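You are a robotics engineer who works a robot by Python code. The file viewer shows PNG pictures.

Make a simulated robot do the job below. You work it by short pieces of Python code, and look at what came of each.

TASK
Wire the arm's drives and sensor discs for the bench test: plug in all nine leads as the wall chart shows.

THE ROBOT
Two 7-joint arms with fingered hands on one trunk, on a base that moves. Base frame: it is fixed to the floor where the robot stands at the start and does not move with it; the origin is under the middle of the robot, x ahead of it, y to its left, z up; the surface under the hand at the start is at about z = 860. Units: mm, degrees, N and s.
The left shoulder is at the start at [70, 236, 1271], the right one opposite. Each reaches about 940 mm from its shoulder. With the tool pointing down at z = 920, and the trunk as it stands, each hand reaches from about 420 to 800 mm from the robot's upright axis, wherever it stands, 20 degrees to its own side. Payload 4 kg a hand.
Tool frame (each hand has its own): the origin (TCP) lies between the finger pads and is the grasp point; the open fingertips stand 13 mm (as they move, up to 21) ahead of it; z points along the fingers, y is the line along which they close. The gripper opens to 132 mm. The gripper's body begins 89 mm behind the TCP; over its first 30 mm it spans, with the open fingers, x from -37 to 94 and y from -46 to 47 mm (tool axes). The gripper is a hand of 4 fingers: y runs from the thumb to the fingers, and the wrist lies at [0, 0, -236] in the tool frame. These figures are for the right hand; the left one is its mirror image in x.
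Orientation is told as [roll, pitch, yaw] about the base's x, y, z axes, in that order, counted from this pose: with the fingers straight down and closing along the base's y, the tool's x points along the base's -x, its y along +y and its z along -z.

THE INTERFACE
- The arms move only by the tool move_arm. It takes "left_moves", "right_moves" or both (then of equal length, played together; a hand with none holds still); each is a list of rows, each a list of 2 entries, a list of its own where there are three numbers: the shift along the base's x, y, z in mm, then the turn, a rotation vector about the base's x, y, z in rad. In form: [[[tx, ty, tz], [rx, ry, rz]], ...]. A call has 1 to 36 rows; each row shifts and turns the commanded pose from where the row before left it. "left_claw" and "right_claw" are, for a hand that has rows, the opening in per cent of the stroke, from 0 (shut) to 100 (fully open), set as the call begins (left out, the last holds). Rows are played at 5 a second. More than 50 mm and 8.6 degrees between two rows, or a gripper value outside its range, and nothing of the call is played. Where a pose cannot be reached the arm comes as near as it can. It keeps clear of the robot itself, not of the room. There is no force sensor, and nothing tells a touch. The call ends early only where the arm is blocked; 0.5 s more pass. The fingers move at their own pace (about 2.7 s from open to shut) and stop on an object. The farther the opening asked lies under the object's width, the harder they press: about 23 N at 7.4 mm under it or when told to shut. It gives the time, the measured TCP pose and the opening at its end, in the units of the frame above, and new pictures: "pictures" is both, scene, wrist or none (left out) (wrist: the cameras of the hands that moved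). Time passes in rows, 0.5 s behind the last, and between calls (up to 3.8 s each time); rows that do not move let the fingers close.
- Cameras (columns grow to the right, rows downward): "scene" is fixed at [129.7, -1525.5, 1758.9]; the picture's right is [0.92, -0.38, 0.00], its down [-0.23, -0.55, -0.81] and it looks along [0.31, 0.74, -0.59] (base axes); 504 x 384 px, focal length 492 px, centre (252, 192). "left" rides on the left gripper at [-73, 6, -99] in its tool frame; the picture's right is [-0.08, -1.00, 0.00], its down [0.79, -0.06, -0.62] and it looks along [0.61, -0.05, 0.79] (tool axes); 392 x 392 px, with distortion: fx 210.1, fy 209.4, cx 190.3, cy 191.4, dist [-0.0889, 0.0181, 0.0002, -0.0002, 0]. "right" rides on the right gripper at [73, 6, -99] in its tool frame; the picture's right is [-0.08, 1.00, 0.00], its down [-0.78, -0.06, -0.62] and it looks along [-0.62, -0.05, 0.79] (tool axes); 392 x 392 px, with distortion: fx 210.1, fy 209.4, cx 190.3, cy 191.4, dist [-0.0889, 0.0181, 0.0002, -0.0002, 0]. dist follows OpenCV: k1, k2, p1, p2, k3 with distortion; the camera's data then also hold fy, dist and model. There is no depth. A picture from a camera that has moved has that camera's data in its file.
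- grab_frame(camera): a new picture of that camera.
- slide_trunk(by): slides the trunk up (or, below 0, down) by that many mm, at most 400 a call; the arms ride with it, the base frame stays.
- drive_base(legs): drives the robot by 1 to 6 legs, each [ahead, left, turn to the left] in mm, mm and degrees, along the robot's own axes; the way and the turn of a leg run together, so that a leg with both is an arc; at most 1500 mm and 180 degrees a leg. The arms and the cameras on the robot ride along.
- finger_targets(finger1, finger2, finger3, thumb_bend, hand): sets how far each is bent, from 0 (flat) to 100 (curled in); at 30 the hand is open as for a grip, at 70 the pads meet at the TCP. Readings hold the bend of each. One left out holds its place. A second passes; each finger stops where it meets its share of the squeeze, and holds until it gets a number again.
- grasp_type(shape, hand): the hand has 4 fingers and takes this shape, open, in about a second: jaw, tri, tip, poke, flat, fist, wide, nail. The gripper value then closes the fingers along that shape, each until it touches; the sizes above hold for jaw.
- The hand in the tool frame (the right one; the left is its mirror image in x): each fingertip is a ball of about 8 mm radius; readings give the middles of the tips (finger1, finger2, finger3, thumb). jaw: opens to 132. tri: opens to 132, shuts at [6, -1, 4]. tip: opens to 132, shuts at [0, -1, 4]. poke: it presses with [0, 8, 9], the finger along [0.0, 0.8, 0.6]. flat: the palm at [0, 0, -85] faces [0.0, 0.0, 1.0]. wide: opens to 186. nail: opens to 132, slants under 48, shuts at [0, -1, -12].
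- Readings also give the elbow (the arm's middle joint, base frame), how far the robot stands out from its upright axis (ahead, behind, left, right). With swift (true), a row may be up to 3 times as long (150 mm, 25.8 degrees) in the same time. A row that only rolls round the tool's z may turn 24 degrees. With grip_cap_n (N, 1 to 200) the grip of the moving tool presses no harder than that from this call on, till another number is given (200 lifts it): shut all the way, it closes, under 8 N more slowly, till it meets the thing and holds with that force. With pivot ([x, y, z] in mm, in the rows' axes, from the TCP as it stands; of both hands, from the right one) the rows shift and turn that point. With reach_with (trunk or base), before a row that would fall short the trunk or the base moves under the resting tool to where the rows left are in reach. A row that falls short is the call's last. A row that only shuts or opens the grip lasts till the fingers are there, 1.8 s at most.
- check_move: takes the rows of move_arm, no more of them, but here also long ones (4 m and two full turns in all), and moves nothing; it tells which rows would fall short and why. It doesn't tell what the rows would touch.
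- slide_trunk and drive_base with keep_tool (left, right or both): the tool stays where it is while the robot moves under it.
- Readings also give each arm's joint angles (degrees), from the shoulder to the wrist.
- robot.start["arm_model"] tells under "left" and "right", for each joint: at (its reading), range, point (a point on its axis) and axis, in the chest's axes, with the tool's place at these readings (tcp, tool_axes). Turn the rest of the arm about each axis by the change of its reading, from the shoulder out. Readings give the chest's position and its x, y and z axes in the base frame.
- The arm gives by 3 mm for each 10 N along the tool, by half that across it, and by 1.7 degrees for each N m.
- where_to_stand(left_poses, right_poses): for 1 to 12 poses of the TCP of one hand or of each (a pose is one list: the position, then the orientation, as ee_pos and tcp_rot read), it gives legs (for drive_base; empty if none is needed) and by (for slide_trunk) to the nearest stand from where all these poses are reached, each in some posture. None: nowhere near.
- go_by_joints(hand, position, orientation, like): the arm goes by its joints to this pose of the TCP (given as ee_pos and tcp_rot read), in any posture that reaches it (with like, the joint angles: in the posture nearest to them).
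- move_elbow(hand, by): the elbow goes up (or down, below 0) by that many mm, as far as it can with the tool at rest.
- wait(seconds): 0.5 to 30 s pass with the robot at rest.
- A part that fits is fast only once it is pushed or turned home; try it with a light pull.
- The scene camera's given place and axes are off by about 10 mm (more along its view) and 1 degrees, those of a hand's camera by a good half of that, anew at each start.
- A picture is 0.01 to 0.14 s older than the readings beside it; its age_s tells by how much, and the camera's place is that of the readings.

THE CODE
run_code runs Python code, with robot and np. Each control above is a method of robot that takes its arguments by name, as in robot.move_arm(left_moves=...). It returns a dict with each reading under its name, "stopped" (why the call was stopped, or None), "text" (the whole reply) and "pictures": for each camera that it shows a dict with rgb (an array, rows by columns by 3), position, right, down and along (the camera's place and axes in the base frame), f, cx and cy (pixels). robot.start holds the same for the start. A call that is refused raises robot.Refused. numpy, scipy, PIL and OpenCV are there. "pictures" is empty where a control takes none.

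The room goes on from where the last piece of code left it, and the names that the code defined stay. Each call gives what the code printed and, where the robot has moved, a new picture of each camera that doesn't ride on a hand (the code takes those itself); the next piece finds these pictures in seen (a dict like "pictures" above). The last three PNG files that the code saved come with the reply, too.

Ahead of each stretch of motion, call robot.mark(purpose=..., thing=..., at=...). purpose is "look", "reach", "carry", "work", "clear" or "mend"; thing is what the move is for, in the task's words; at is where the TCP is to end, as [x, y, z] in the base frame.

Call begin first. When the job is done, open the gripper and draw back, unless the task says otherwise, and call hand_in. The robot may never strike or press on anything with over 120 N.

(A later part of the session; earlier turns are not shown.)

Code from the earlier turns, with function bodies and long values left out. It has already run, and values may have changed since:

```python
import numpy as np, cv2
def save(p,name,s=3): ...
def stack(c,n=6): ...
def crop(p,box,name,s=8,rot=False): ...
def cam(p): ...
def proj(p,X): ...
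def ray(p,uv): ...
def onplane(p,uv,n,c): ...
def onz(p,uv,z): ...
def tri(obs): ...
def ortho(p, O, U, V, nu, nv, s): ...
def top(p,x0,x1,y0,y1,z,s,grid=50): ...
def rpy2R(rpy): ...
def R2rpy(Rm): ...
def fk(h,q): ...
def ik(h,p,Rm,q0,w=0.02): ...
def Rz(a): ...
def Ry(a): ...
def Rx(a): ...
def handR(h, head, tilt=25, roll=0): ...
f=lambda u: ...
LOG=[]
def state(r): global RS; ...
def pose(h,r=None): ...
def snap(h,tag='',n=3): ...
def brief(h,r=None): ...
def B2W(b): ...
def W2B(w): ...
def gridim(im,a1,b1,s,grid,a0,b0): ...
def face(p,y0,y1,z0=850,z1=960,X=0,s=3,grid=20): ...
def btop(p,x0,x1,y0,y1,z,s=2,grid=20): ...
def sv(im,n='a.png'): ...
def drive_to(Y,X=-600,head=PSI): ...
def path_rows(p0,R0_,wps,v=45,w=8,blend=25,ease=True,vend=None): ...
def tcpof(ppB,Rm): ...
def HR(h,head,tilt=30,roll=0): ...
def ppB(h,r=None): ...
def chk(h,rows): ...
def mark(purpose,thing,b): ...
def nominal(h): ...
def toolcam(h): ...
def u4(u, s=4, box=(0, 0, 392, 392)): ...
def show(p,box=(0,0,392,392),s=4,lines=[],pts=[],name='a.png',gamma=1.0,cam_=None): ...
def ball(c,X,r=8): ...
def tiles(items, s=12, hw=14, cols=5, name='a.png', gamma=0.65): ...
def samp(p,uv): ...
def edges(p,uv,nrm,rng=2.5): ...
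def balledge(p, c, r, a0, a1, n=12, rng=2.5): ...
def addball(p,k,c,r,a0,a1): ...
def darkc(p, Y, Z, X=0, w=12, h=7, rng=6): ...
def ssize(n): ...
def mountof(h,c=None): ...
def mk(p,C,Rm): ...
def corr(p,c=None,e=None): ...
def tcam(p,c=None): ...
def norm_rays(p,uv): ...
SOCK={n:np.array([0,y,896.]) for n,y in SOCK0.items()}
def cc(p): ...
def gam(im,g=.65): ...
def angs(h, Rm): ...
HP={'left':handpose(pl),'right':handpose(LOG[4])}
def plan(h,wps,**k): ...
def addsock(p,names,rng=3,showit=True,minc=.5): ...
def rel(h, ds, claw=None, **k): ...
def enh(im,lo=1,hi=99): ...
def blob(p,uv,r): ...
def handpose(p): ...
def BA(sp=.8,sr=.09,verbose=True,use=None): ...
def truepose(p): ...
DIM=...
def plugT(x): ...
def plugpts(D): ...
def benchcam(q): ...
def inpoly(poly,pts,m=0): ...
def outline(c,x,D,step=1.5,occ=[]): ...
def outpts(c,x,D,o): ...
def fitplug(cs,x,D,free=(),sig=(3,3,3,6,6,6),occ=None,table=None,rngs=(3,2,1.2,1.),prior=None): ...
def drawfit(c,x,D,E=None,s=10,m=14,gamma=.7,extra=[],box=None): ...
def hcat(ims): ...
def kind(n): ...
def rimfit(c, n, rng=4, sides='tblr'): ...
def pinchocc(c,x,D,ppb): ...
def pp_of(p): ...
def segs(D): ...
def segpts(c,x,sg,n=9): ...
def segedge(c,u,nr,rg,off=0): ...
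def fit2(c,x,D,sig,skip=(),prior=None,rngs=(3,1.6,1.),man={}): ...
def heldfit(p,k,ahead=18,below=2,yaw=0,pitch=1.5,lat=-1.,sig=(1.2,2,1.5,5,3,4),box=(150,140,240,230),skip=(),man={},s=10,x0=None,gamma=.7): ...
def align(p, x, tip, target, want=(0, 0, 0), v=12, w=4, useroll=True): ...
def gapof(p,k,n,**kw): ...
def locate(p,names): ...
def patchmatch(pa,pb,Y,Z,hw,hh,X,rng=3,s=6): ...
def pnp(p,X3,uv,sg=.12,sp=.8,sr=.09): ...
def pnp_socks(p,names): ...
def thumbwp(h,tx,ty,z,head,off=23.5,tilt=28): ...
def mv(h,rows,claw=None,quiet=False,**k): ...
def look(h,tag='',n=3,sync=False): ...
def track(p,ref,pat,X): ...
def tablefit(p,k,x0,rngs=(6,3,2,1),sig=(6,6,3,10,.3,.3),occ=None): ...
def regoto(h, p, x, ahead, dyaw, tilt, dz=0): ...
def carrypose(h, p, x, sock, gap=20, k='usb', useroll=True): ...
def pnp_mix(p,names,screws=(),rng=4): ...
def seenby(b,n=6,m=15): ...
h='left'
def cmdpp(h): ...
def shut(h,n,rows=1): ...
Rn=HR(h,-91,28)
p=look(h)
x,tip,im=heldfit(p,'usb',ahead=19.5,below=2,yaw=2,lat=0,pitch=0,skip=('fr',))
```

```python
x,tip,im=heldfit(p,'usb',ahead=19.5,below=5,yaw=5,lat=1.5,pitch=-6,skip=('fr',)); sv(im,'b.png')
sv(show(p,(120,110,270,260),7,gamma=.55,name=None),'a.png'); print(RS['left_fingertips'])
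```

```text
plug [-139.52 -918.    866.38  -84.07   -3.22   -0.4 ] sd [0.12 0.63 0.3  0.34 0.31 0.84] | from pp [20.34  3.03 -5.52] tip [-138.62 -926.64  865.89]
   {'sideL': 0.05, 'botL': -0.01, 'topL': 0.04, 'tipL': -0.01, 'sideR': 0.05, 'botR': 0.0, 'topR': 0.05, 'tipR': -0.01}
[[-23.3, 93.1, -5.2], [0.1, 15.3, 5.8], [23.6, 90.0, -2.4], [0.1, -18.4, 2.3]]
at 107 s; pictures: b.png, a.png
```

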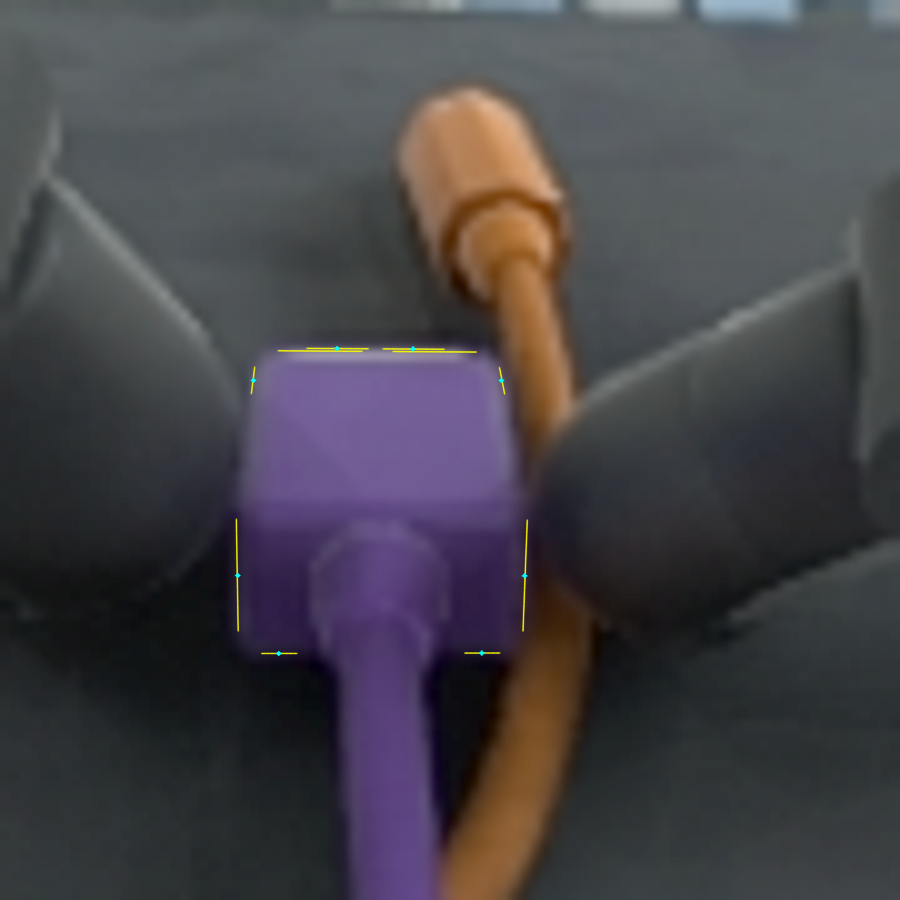

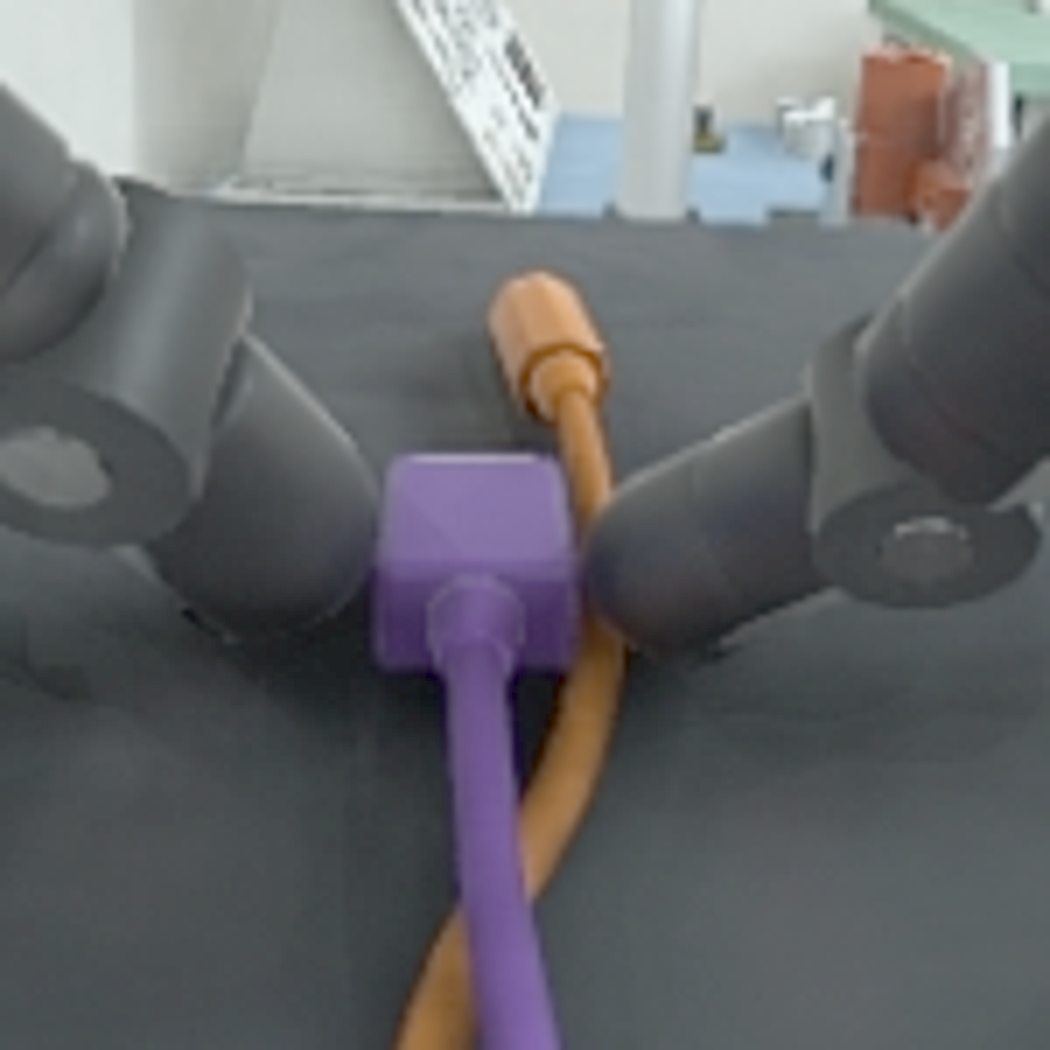

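```python
shut(h,8)
pa=look(h); xa,tip,ima=heldfit(pa,'usb',ahead=20,below=5,yaw=3,lat=1,pitch=-3,skip=('fr',))
mark('carry','purple lead plug to DISCS MIDDLE',SOCK['MID']+[-48,0,3])
rel(h,[(0,0,4),(0,0,6),(0,0,6)])
p=look(h)
x,tip,im=heldfit(p,'usb',ahead=20,below=5,yaw=3,lat=1,pitch=-3,skip=('fr',)); sv(hcat([ima,im]),'b.png')
```

```text
left t 107.5 w 10.1 [2.0, 67.0, 2.0, 66.0] cmd [-143.1 -897.   870.4] read [-143.3 -897.7  873.2] q [92.0, -1.0, -115.0, 89.0, -37.0, 2.0, -0.0]
  pic 62 pp [-142.64 -897.15  872.  ] ang [-91.    27.98   0.1 ]
 plug [-140.17 -919.16  865.6   -87.05   -1.46   -2.08] sd [0.14 0.87 0.4  0.49 0.4  0.89] | from pp [21.97  2.86 -6.4 ] tip [-139.73 -927.84  865.38]
   {'sideL': 0.22, 'botL': -0.03, 'topL': -0.01, 'tipL': -0.03, 'sideR': 0.4, 'botR': 0.02, 'topR': 0.0, 'tipR': 0.03}
left t 108.8 w 9.2 [20.0, 67.0, 15.0, 66.0] cmd [-143.1 -897.   886.4] read [-143.5 -896.2  886.9] q [93.0, -0.0, -113.0, 90.0, -39.0, 3.0, 1.0]
  pic 63 pp [-143.32 -896.76  886.54] ang [-90.94  27.86  -0.08]
 plug [-142.33 -910.48  883.09  -85.48   -5.68   -0.66] sd [0.15 0.93 0.41 0.55 0.82 1.27] | from pp [13.7   1.21 -3.45] tip [-141.65 -919.11  882.23]
   {'sideL': -0.5, 'botL': -0.25, 'topL': 0.02, 'tipL': -0.54, 'sideR': -0.35, 'botR': 0.18, 'topR': 0.02, 'tipR': 0.65}
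at 109 s; pictures: scene, b.png
```

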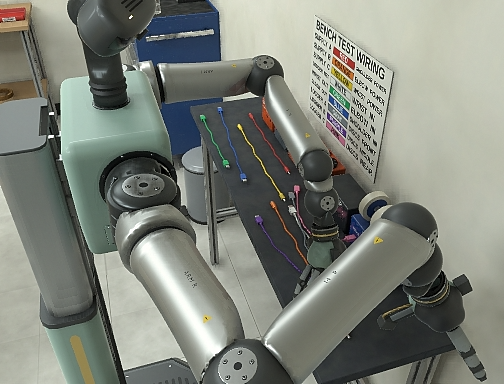

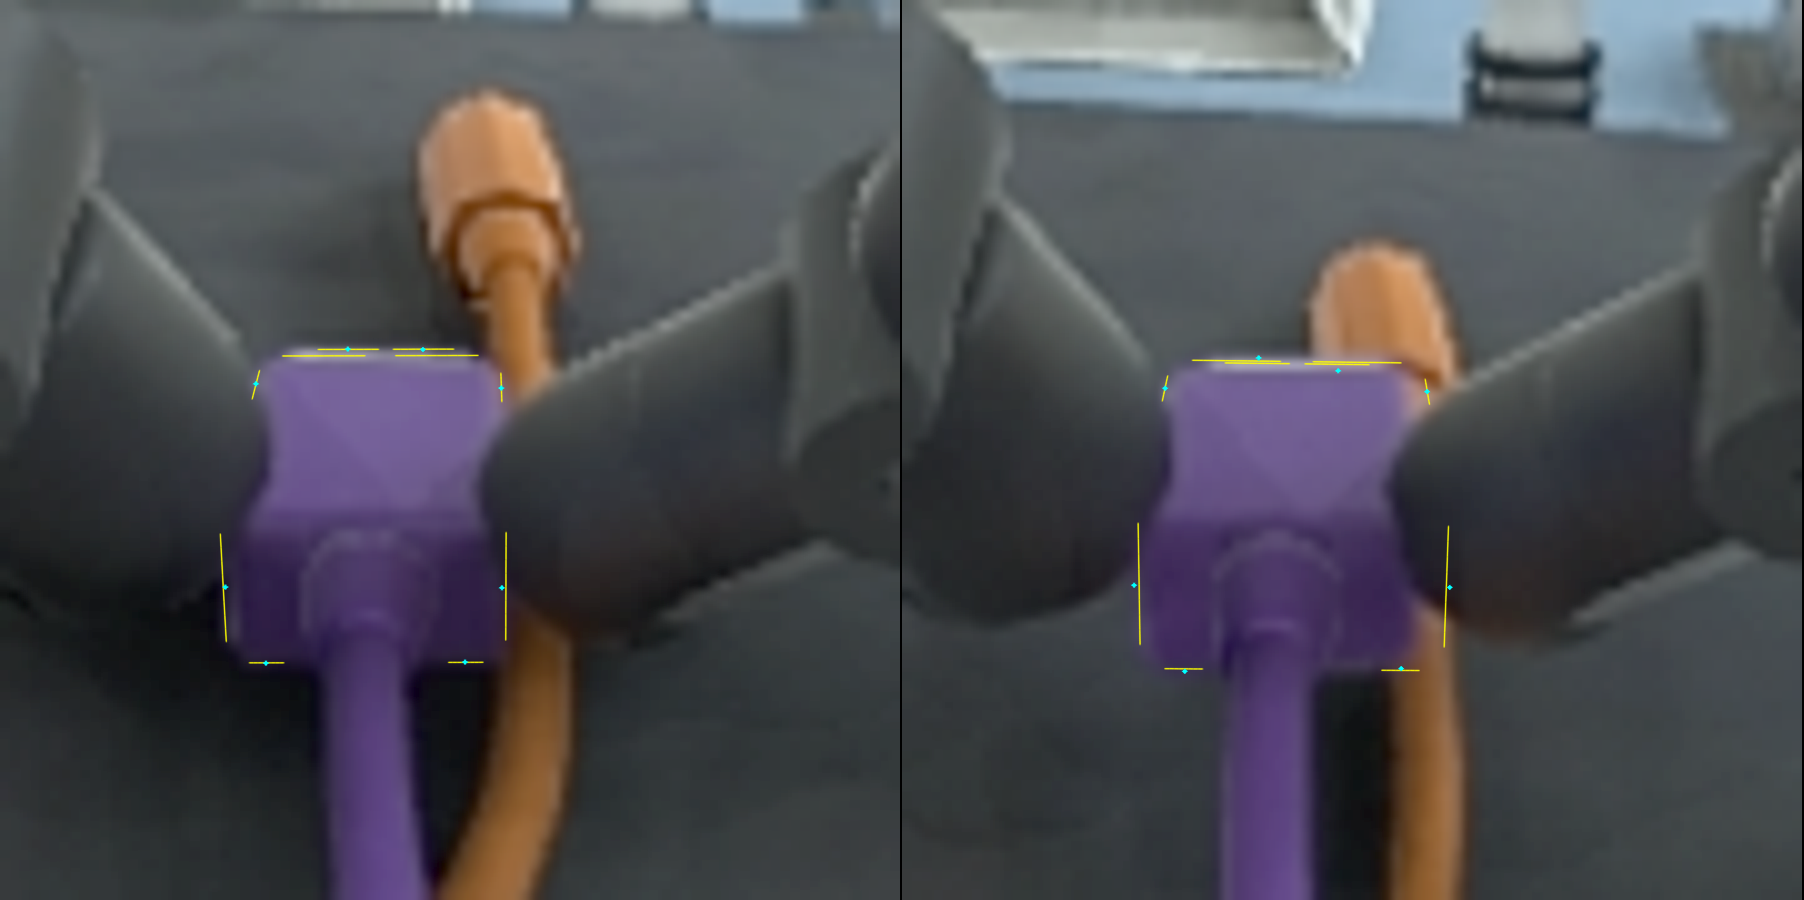

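```python
q=LOG[58]
xw,c,E=tablefit(q,'rj',[-98.7,-891,866.7,-90,0,0],rngs=(4,2,1))
a=drawfit(c,xw,DIM['rj'],E,s=6)
q=LOG[63]
xw2,c,E=tablefit(q,'rj',xw,rngs=(4,2,1))
sv(hcat([a,drawfit(c,xw2,DIM['rj'],E,s=6)]),'a.png')
sv(np.vstack([gam(btop(cc(LOG[i]),-115,-80,-915,-845,872.9,s=12,grid=5)) for i in (58,63)]),'b.png')
sv(show(p,s=2,gamma=.7,name=None),'c.png')
```

```text
lying plug [ -97.64 -888.88  865.43  -88.16   -1.96    0.01] sd [0.27 0.36 0.25 0.76] | pp in plug frame [ 13.8 -46.5  11.5]
 lying plug [ -97.07 -889.35  865.47  -89.15   -1.95    0.01] sd [0.26 0.45 0.31 0.49] | pp in plug frame [  6.  -46.4  21.3]
at 109 s; pictures: a.png, b.png, c.png
```

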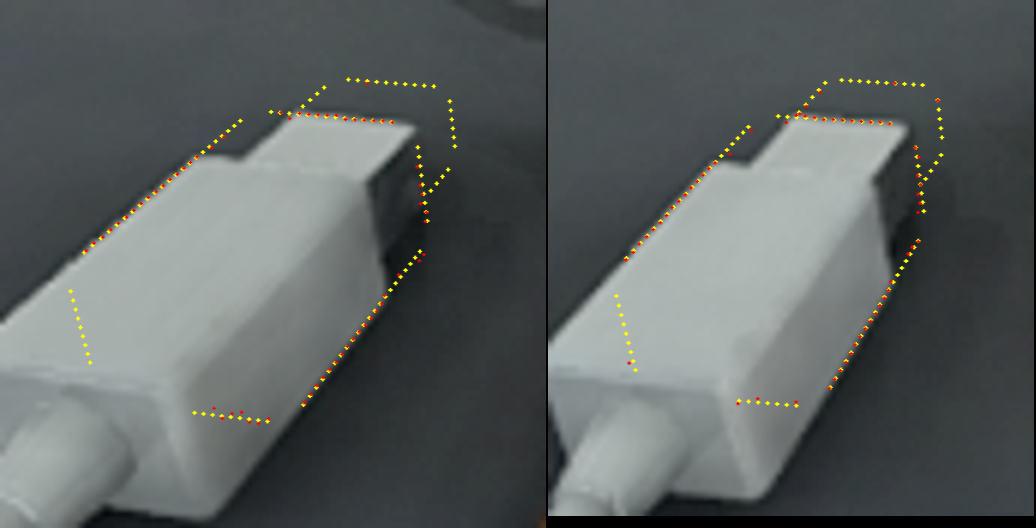

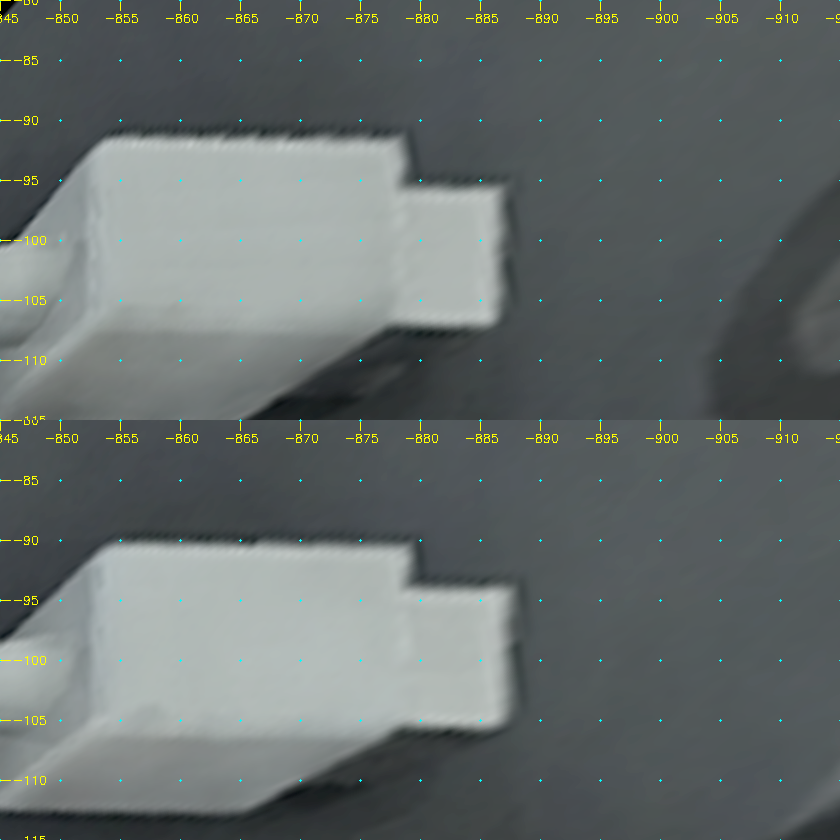

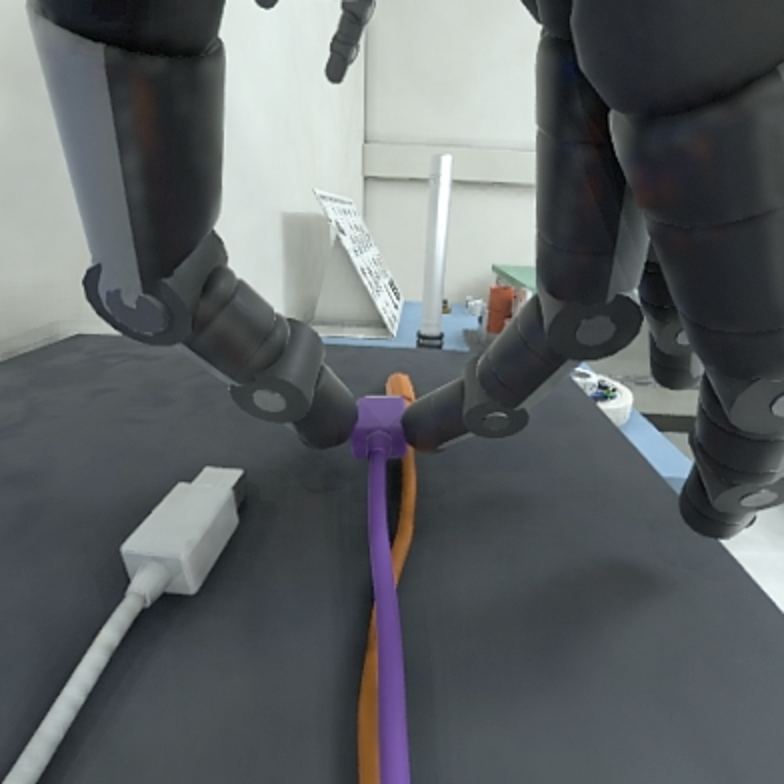

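```python
mark('mend','purple plug, onto the white plug for a deeper grip',[-99.4,-870,880])
Rn=HR(h,-91.5,28)
mv(h,plan(h,[(np.array([-135,-892,891]),Rn),(np.array([-99.4,-870,891]),Rn),(np.array([-99.4,-870,882.6]),Rn)],v=14,blend=3))
pa=look(h); xa,tip,ima=heldfit(pa,'usb',ahead=20.5,below=5.5,yaw=3,lat=1.5,pitch=-2,skip=('fr',),sig=(1,1,1,3,2,3))
sv(hcat([ima,show(pa,(130,110,260,240),7,gamma=.7,name=None)]),'b.png')
```

```text
left t 110.5 w 10.1 [17.0, 67.0, 17.0, 66.0] cmd [ -99.4 -870.   882.6] read [ -99.8 -869.2  883.1] q [94.0, 2.0, -116.0, 85.0, -37.0, 9.0, -5.0]
  pic 64 pp [-100.1  -869.08  883.22] ang [-91.52  27.87  -0.02]
 plug [ -98.53 -889.11  879.03  -87.93   -0.55   -0.69] sd [0.12 0.63 0.29 0.38 0.33 0.78] | from pp [19.98  2.09 -4.2 ] tip [ -98.22 -897.8   878.94]
   {'sideL': -0.1, 'botL': 0.04, 'topL': -0.0, 'tipL': 0.09, 'sideR': -0.19, 'botR': -0.04, 'topR': 0.01, 'tipR': -0.12}
at 111 s; pictures: scene, b.png
```

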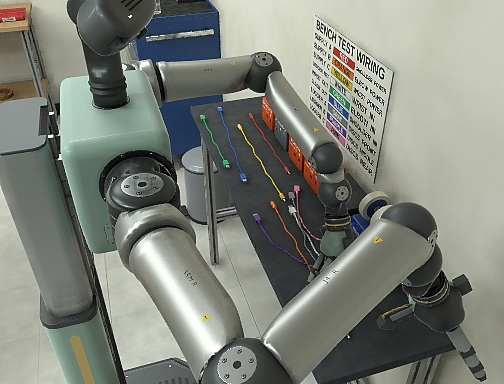

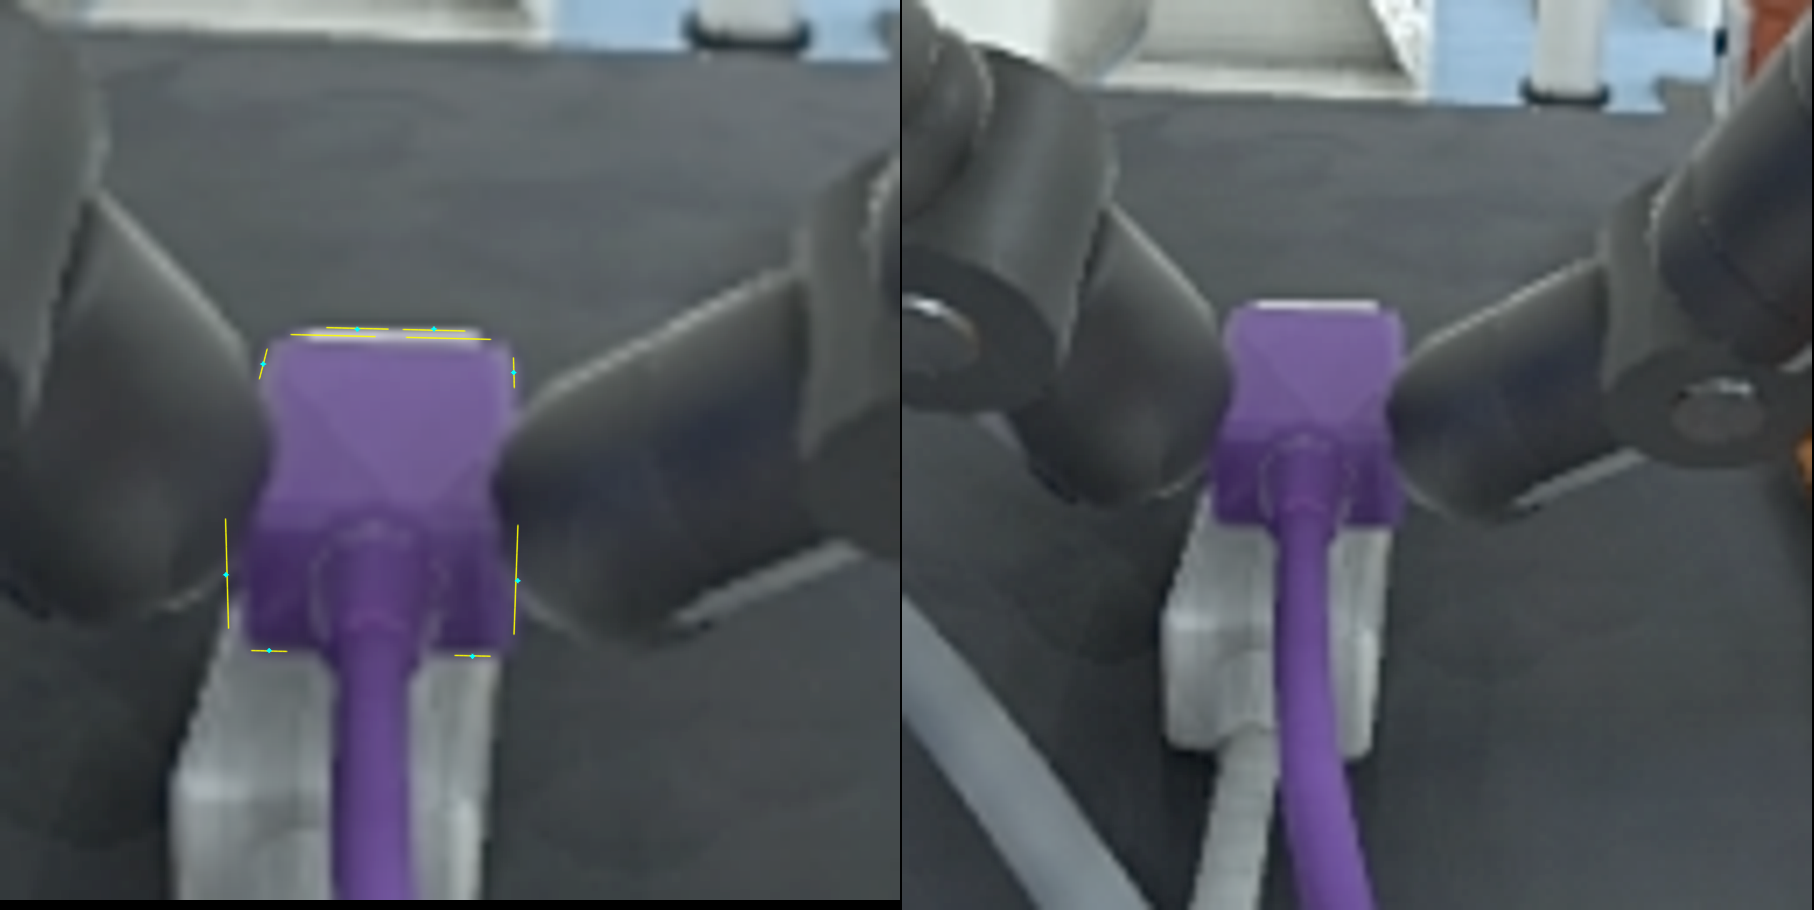

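```python
rel(h,[(0,0,-1.2),(0,0,-1.2),(0,0,-1.1)],0,grip_cap_n=3)
pa=look(h); xa,tip,ima=heldfit(pa,'usb',ahead=20,below=2.5,yaw=3,lat=1.5,pitch=0,skip=('fr',),sig=(1,1,1.5,3,2,3))
sv(ima,'b.png')
```

```text
left t 111.6 w 10.2 [17.0, 67.0, 18.0, 66.0] cmd [ -99.4 -870.   879.1] read [-100.  -870.2  882.2] q [93.0, 2.0, -116.0, 85.0, -37.0, 9.0, -5.0]
  pic 65 pp [ -99.88 -870.24  881.91] ang [-91.48  27.94  -0.06]
 plug [ -98.08 -891.33  878.45  -86.13    0.3     0.63] sd [0.13 0.78 0.35 0.52 0.42 0.87] | from pp [21.03  2.34 -3.46] tip [ -97.49 -900.01  878.49]
   {'sideL': 0.25, 'botL': -0.07, 'topL': -0.05, 'tipL': -0.2, 'sideR': 0.57, 'botR': 0.06, 'topR': -0.03, 'tipR': 0.23}
at 112 s; pictures: scene, b.png
```

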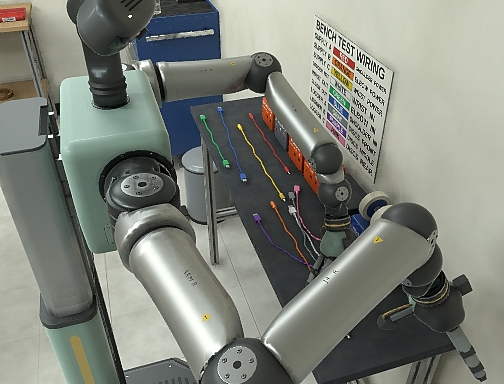

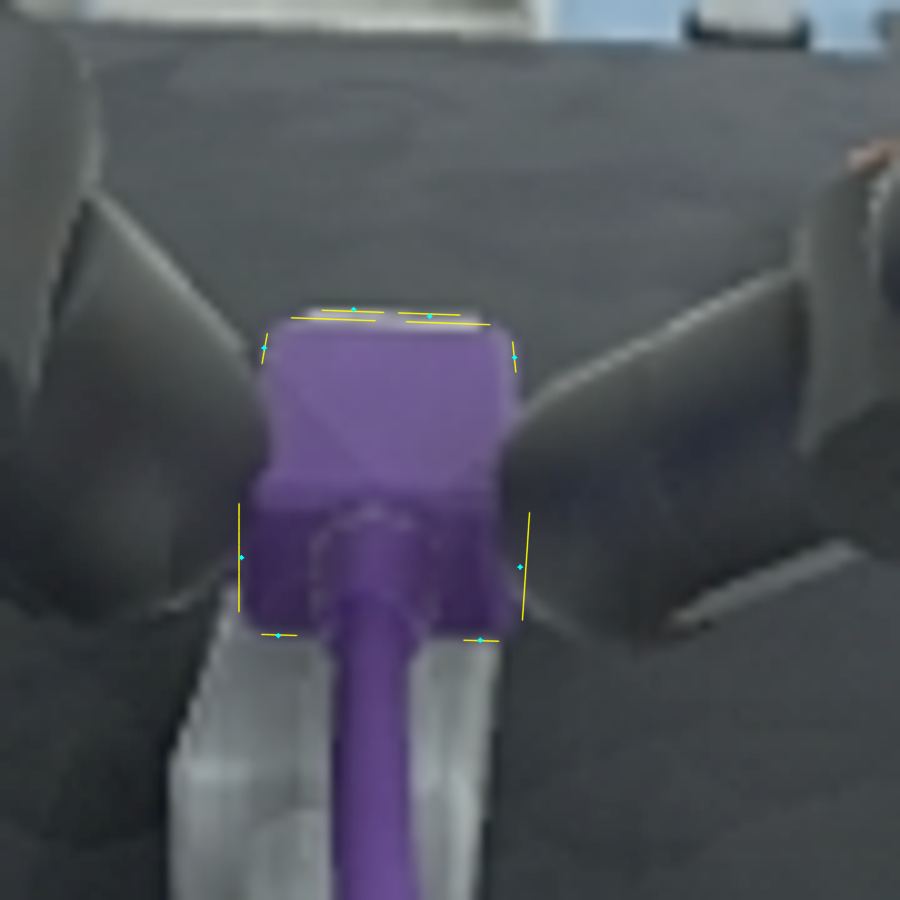

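```python
rel(h,[(0,0,-1),(0,0,0)],0,grip_cap_n=25)
mark('carry','purple lead plug to DISCS MIDDLE',SOCK['MID']+[-48,0,3])
rel(h,[(0,0,6),(-2,0,8),(-4,0,9)])
p=look(h); x,tip,im=heldfit(p,'usb',ahead=20,below=2.8,yaw=3,lat=0,pitch=0,skip=('fr',),sig=(1.5,1.2,1.5,3,2,3))
sv(im,'b.png'); print(RS['left_fingertips'])
```

```text
left t 112.5 w 11.4 [23.0, 68.0, 23.0, 66.0] cmd [ -99.4 -870.   878.1] read [-100.3 -869.7  880.2] q [93.0, 2.0, -116.0, 84.0, -36.0, 9.0, -5.0]
left t 113.6 w 11.5 [27.0, 68.0, 27.0, 65.0] cmd [-105.4 -870.   901.1] read [-107.7 -870.4  900.9] q [95.0, 3.0, -114.0, 87.0, -38.0, 9.0, -3.0]
  pic 66 pp [-106.76 -870.49  900.38] ang [-91.54  27.8   -0.16]
 plug [-104.94 -890.33  898.55  -82.8    -0.17    4.53] sd [0.13 0.93 0.41 0.53 0.41 1.  ] | from pp [19.79  2.36 -1.83] tip [-103.85 -898.96  898.52]
   {'sideL': -0.12, 'botL': 0.11, 'topL': 0.05, 'tipL': 0.08, 'sideR': -1.02, 'botR': -0.11, 'topR': 0.12, 'tipR': -0.11}
[[-22.9, 77.6, 3.9], [-0.1, 12.6, 4.6], [22.5, 76.9, 3.7], [0.4, -15.8, 3.3]]
at 114 s; pictures: scene, b.png
```

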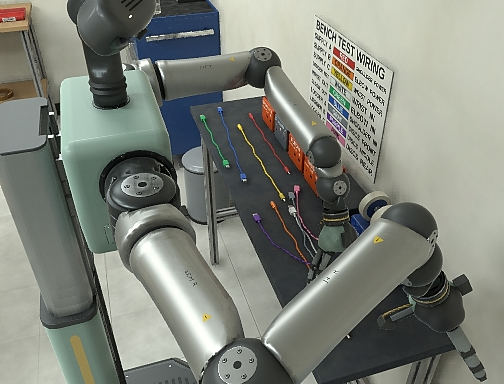

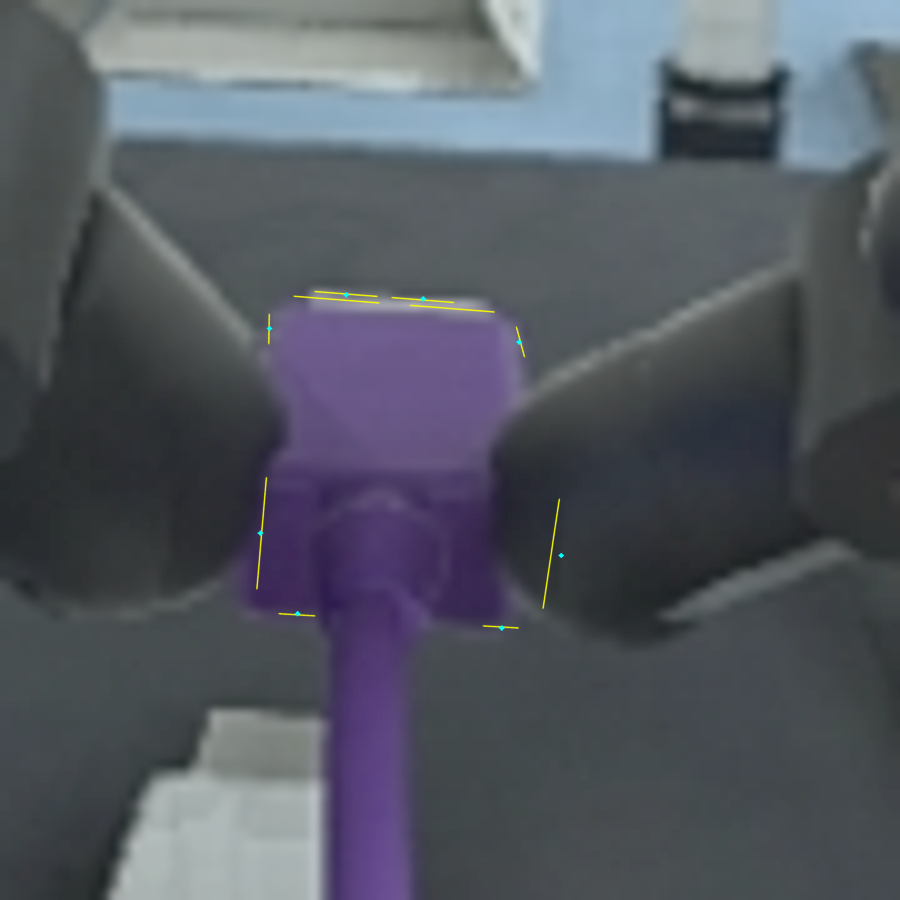

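```python
def chroma(p,col):
    f=p['rgb'].astype(np.float32); col=np.array(col,np.float32); col=col-col.mean(); col/=np.linalg.norm(col)
    g=((f-f.mean(2,keepdims=True))@col); q=dict(p); q['rgb']=np.repeat(np.clip(g*4+40,0,255).astype(np.uint8)[...,None],3,2); return q
print(p['rgb'].dtype, p.keys())
ims=[show(chroma(LOG[i],[110,70,160]),(160,150,225,215),10,name=None) for i in (57,64,66)]
sv(hcat(ims),'a.png')
sv(hcat([show(LOG[i],(160,150,225,215),10,name=None,gamma=.45) for i in (57,64,66)]),'b.png')
```

```text
uint8 dict_keys(['position', 'right', 'down', 'along', 'f', 'cx', 'cy', 'fy', 'dist', 'model', 'age_s', 'rgb', 'hand', 'tag', 'tcp', 'Rt', 'tips', 'bend', 'i'])
at 114 s; pictures: a.png, b.png
```

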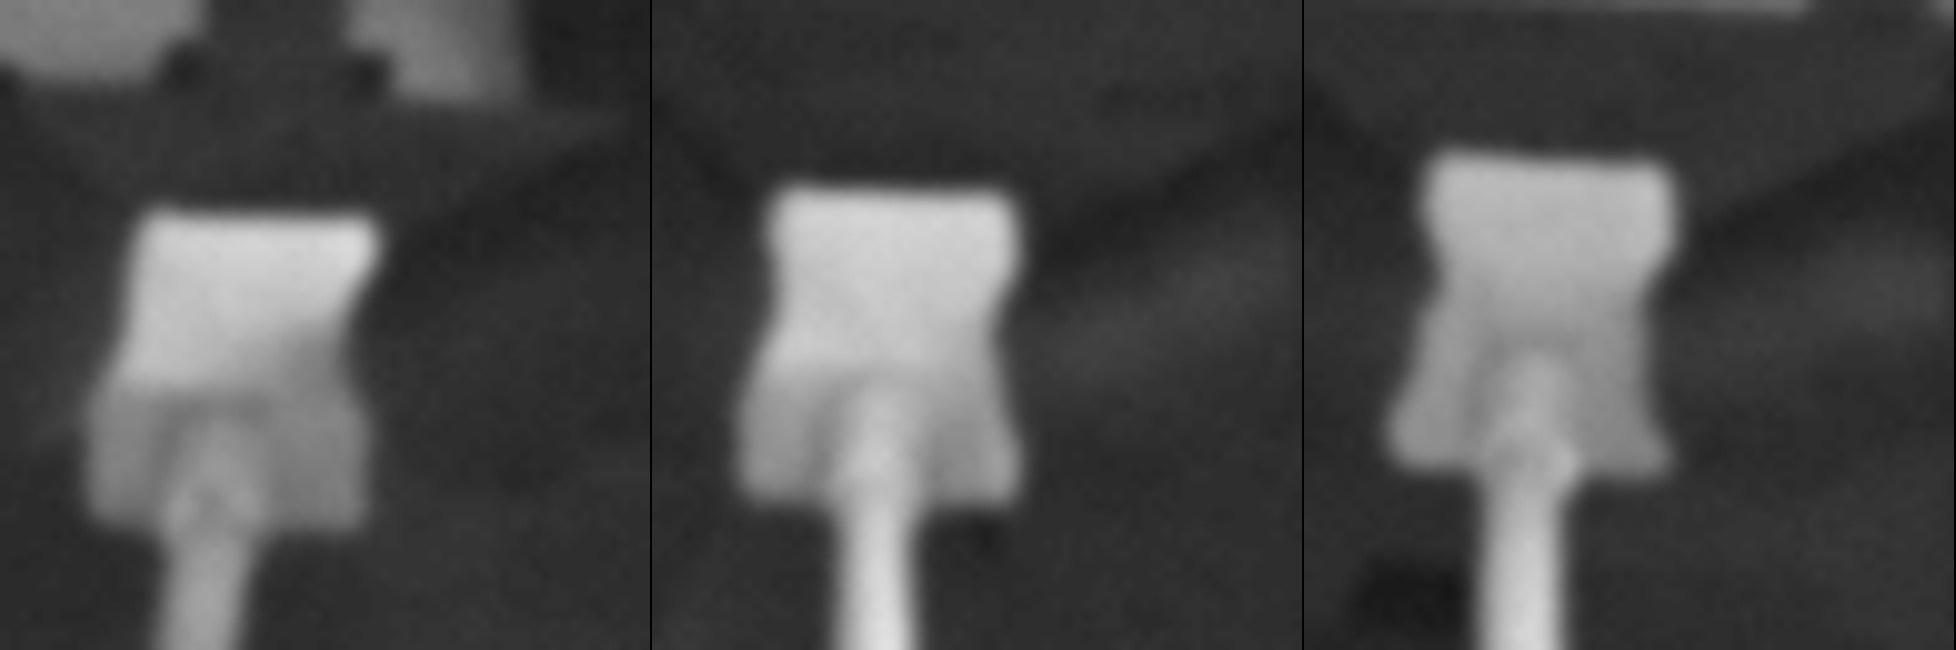

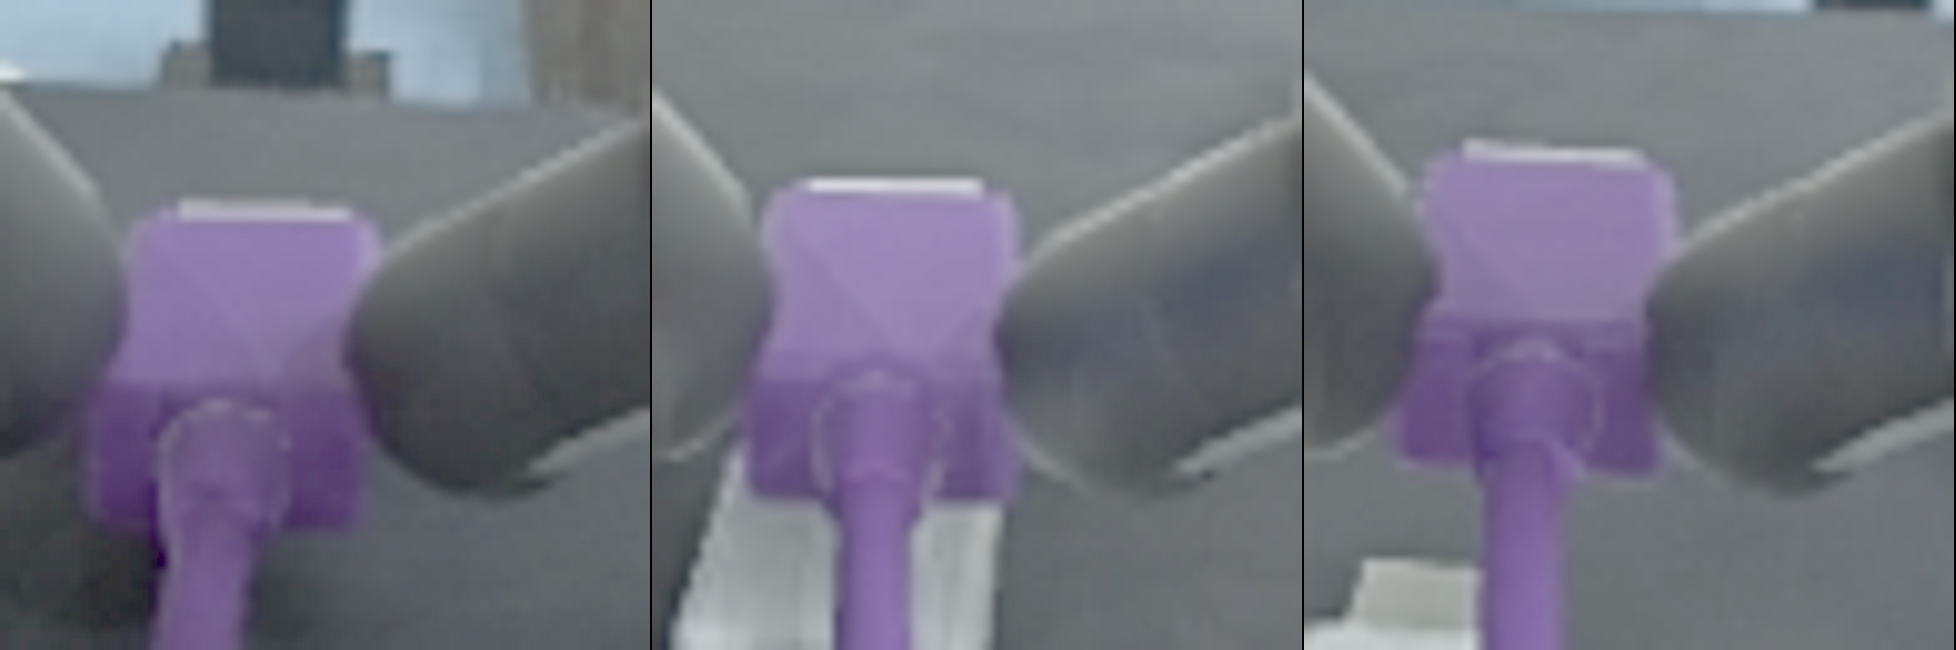

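```python
x,tip,im=heldfit(p,'usb',ahead=21.5,below=2.5,yaw=4,lat=1.5,pitch=0,sig=(1.,1.2,1.5,3,2,3),man={'sideL':(238,590),'sideR':(517,615)})
sv(im,'b.png')
g,R2=carrypose(h,p,x,'MID',gap=20); print(g,angs(h,R2))
p0=cmdpp(h)
wps=[(np.array([-125,-850,925]),HR(h,-70,28)),(np.array([-105,-800,925]),HR(h,-25,28)),(g+[-20,0,6],R2),(g,R2)]
rows=plan(h,wps,v=25,w=7); chk(h,rows)
```

```text
plug [-105.16 -892.28  897.71  -86.69    0.31    3.23] sd [0.13 0.62 0.28 0.38 0.35 0.87] | from pp [21.74  2.19 -2.67] tip [-104.66 -900.97  897.76]
   {'sideL': 0.15, 'botL': 0.03, 'topL': -0.12, 'tipL': 0.19, 'frL': -0.71, 'sideR': 0.13, 'botR': -0.05, 'topR': -0.08, 'tipR': -0.13, 'frR': 0.37}
[ -51.96629203 -783.72156453  902.99866362] [-4.84906456 27.76291914 -3.40548828]
15 every row is in reach
left fingertips at the last pose, as now bent (base frame): [[648.0, -852.0, 897.0], [680.0, -791.0, 903.0], [689.0, -857.0, 919.0], [683.0, -763.0, 903.0]]
at 114 s; pictures: scene, b.png
```

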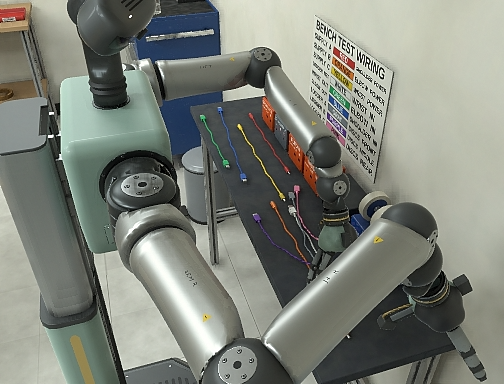

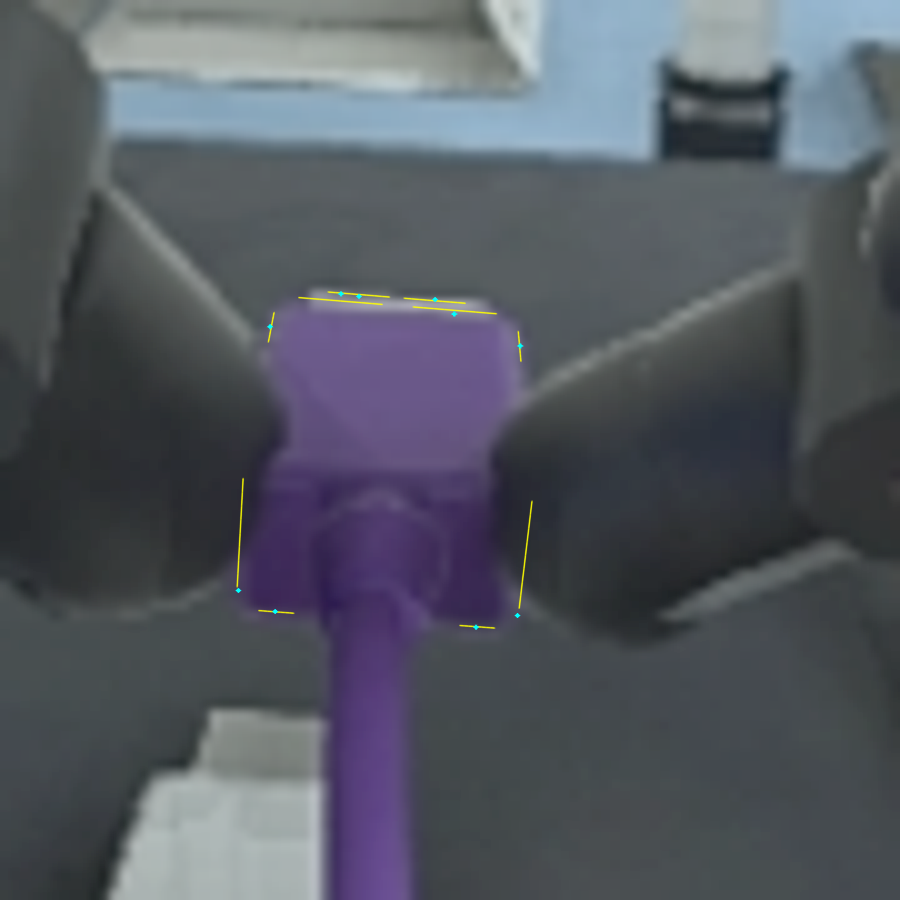

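```python
r=state(robot.finger_targets(hand='left',finger1=0,finger3=0)); print(r['left_bend'],r['left_fingertips'])
mv(h,rows)
p=look(h)
pnp_mix(p,['MID','C'],['scD','scL'])
x,tip,im=heldfit(p,'usb',ahead=21.7,below=2.6,yaw=4.8,lat=2,pitch=0,sig=(1.,1.2,1.5,3,2,3),man={'sideL':(238,590),'sideR':(517,615)})
sv(im,'b.png'); sv(show(p,s=3,gamma=.75,name=None),'a.png')
```

```text
[0.0, 68.0, 0.0, 65.0] [[-23.1, 102.9, -12.2], [-0.1, 12.6, 4.6], [23.4, 102.7, -12.3], [0.4, -15.8, 3.3]]
left t 118.1 w 106.7 [0.0, 68.0, 0.0, 65.0] cmd [ -52.  -783.7  903. ] read [ -53.2 -784.   901.7] q [93.0, 0.0, -107.0, 94.0, -68.0, -26.0, 88.0]
  pic 67 pp [ -52.71 -783.66  902.1 ] ang [-4.95 27.54 -3.21]
  pnp {'MID': [0.02, 0.01], 'C': [0.46, -0.07], 'scD': [-0.04, -0.09], 'scL': [-0.78, 0.19]} sd [0.33 0.16 0.2 ] pp [ -52.41 -784.9   902.27]
 plug [ -30.22 -784.99  899.13   -0.93    0.81   -2.23] sd [0.61 0.12 0.28 0.37 0.35 0.94] | from pp [22.12  1.83 -3.14] tip [ -21.52 -785.13  899.26]
   {'sideL': 0.09, 'botL': -0.04, 'topL': -0.09, 'tipL': -0.12, 'frL': 0.59, 'sideR': 0.11, 'botR': 0.12, 'topR': -0.13, 'tipR': -0.0, 'frR': 0.52}
at 118 s; pictures: scene, b.png, a.png
```

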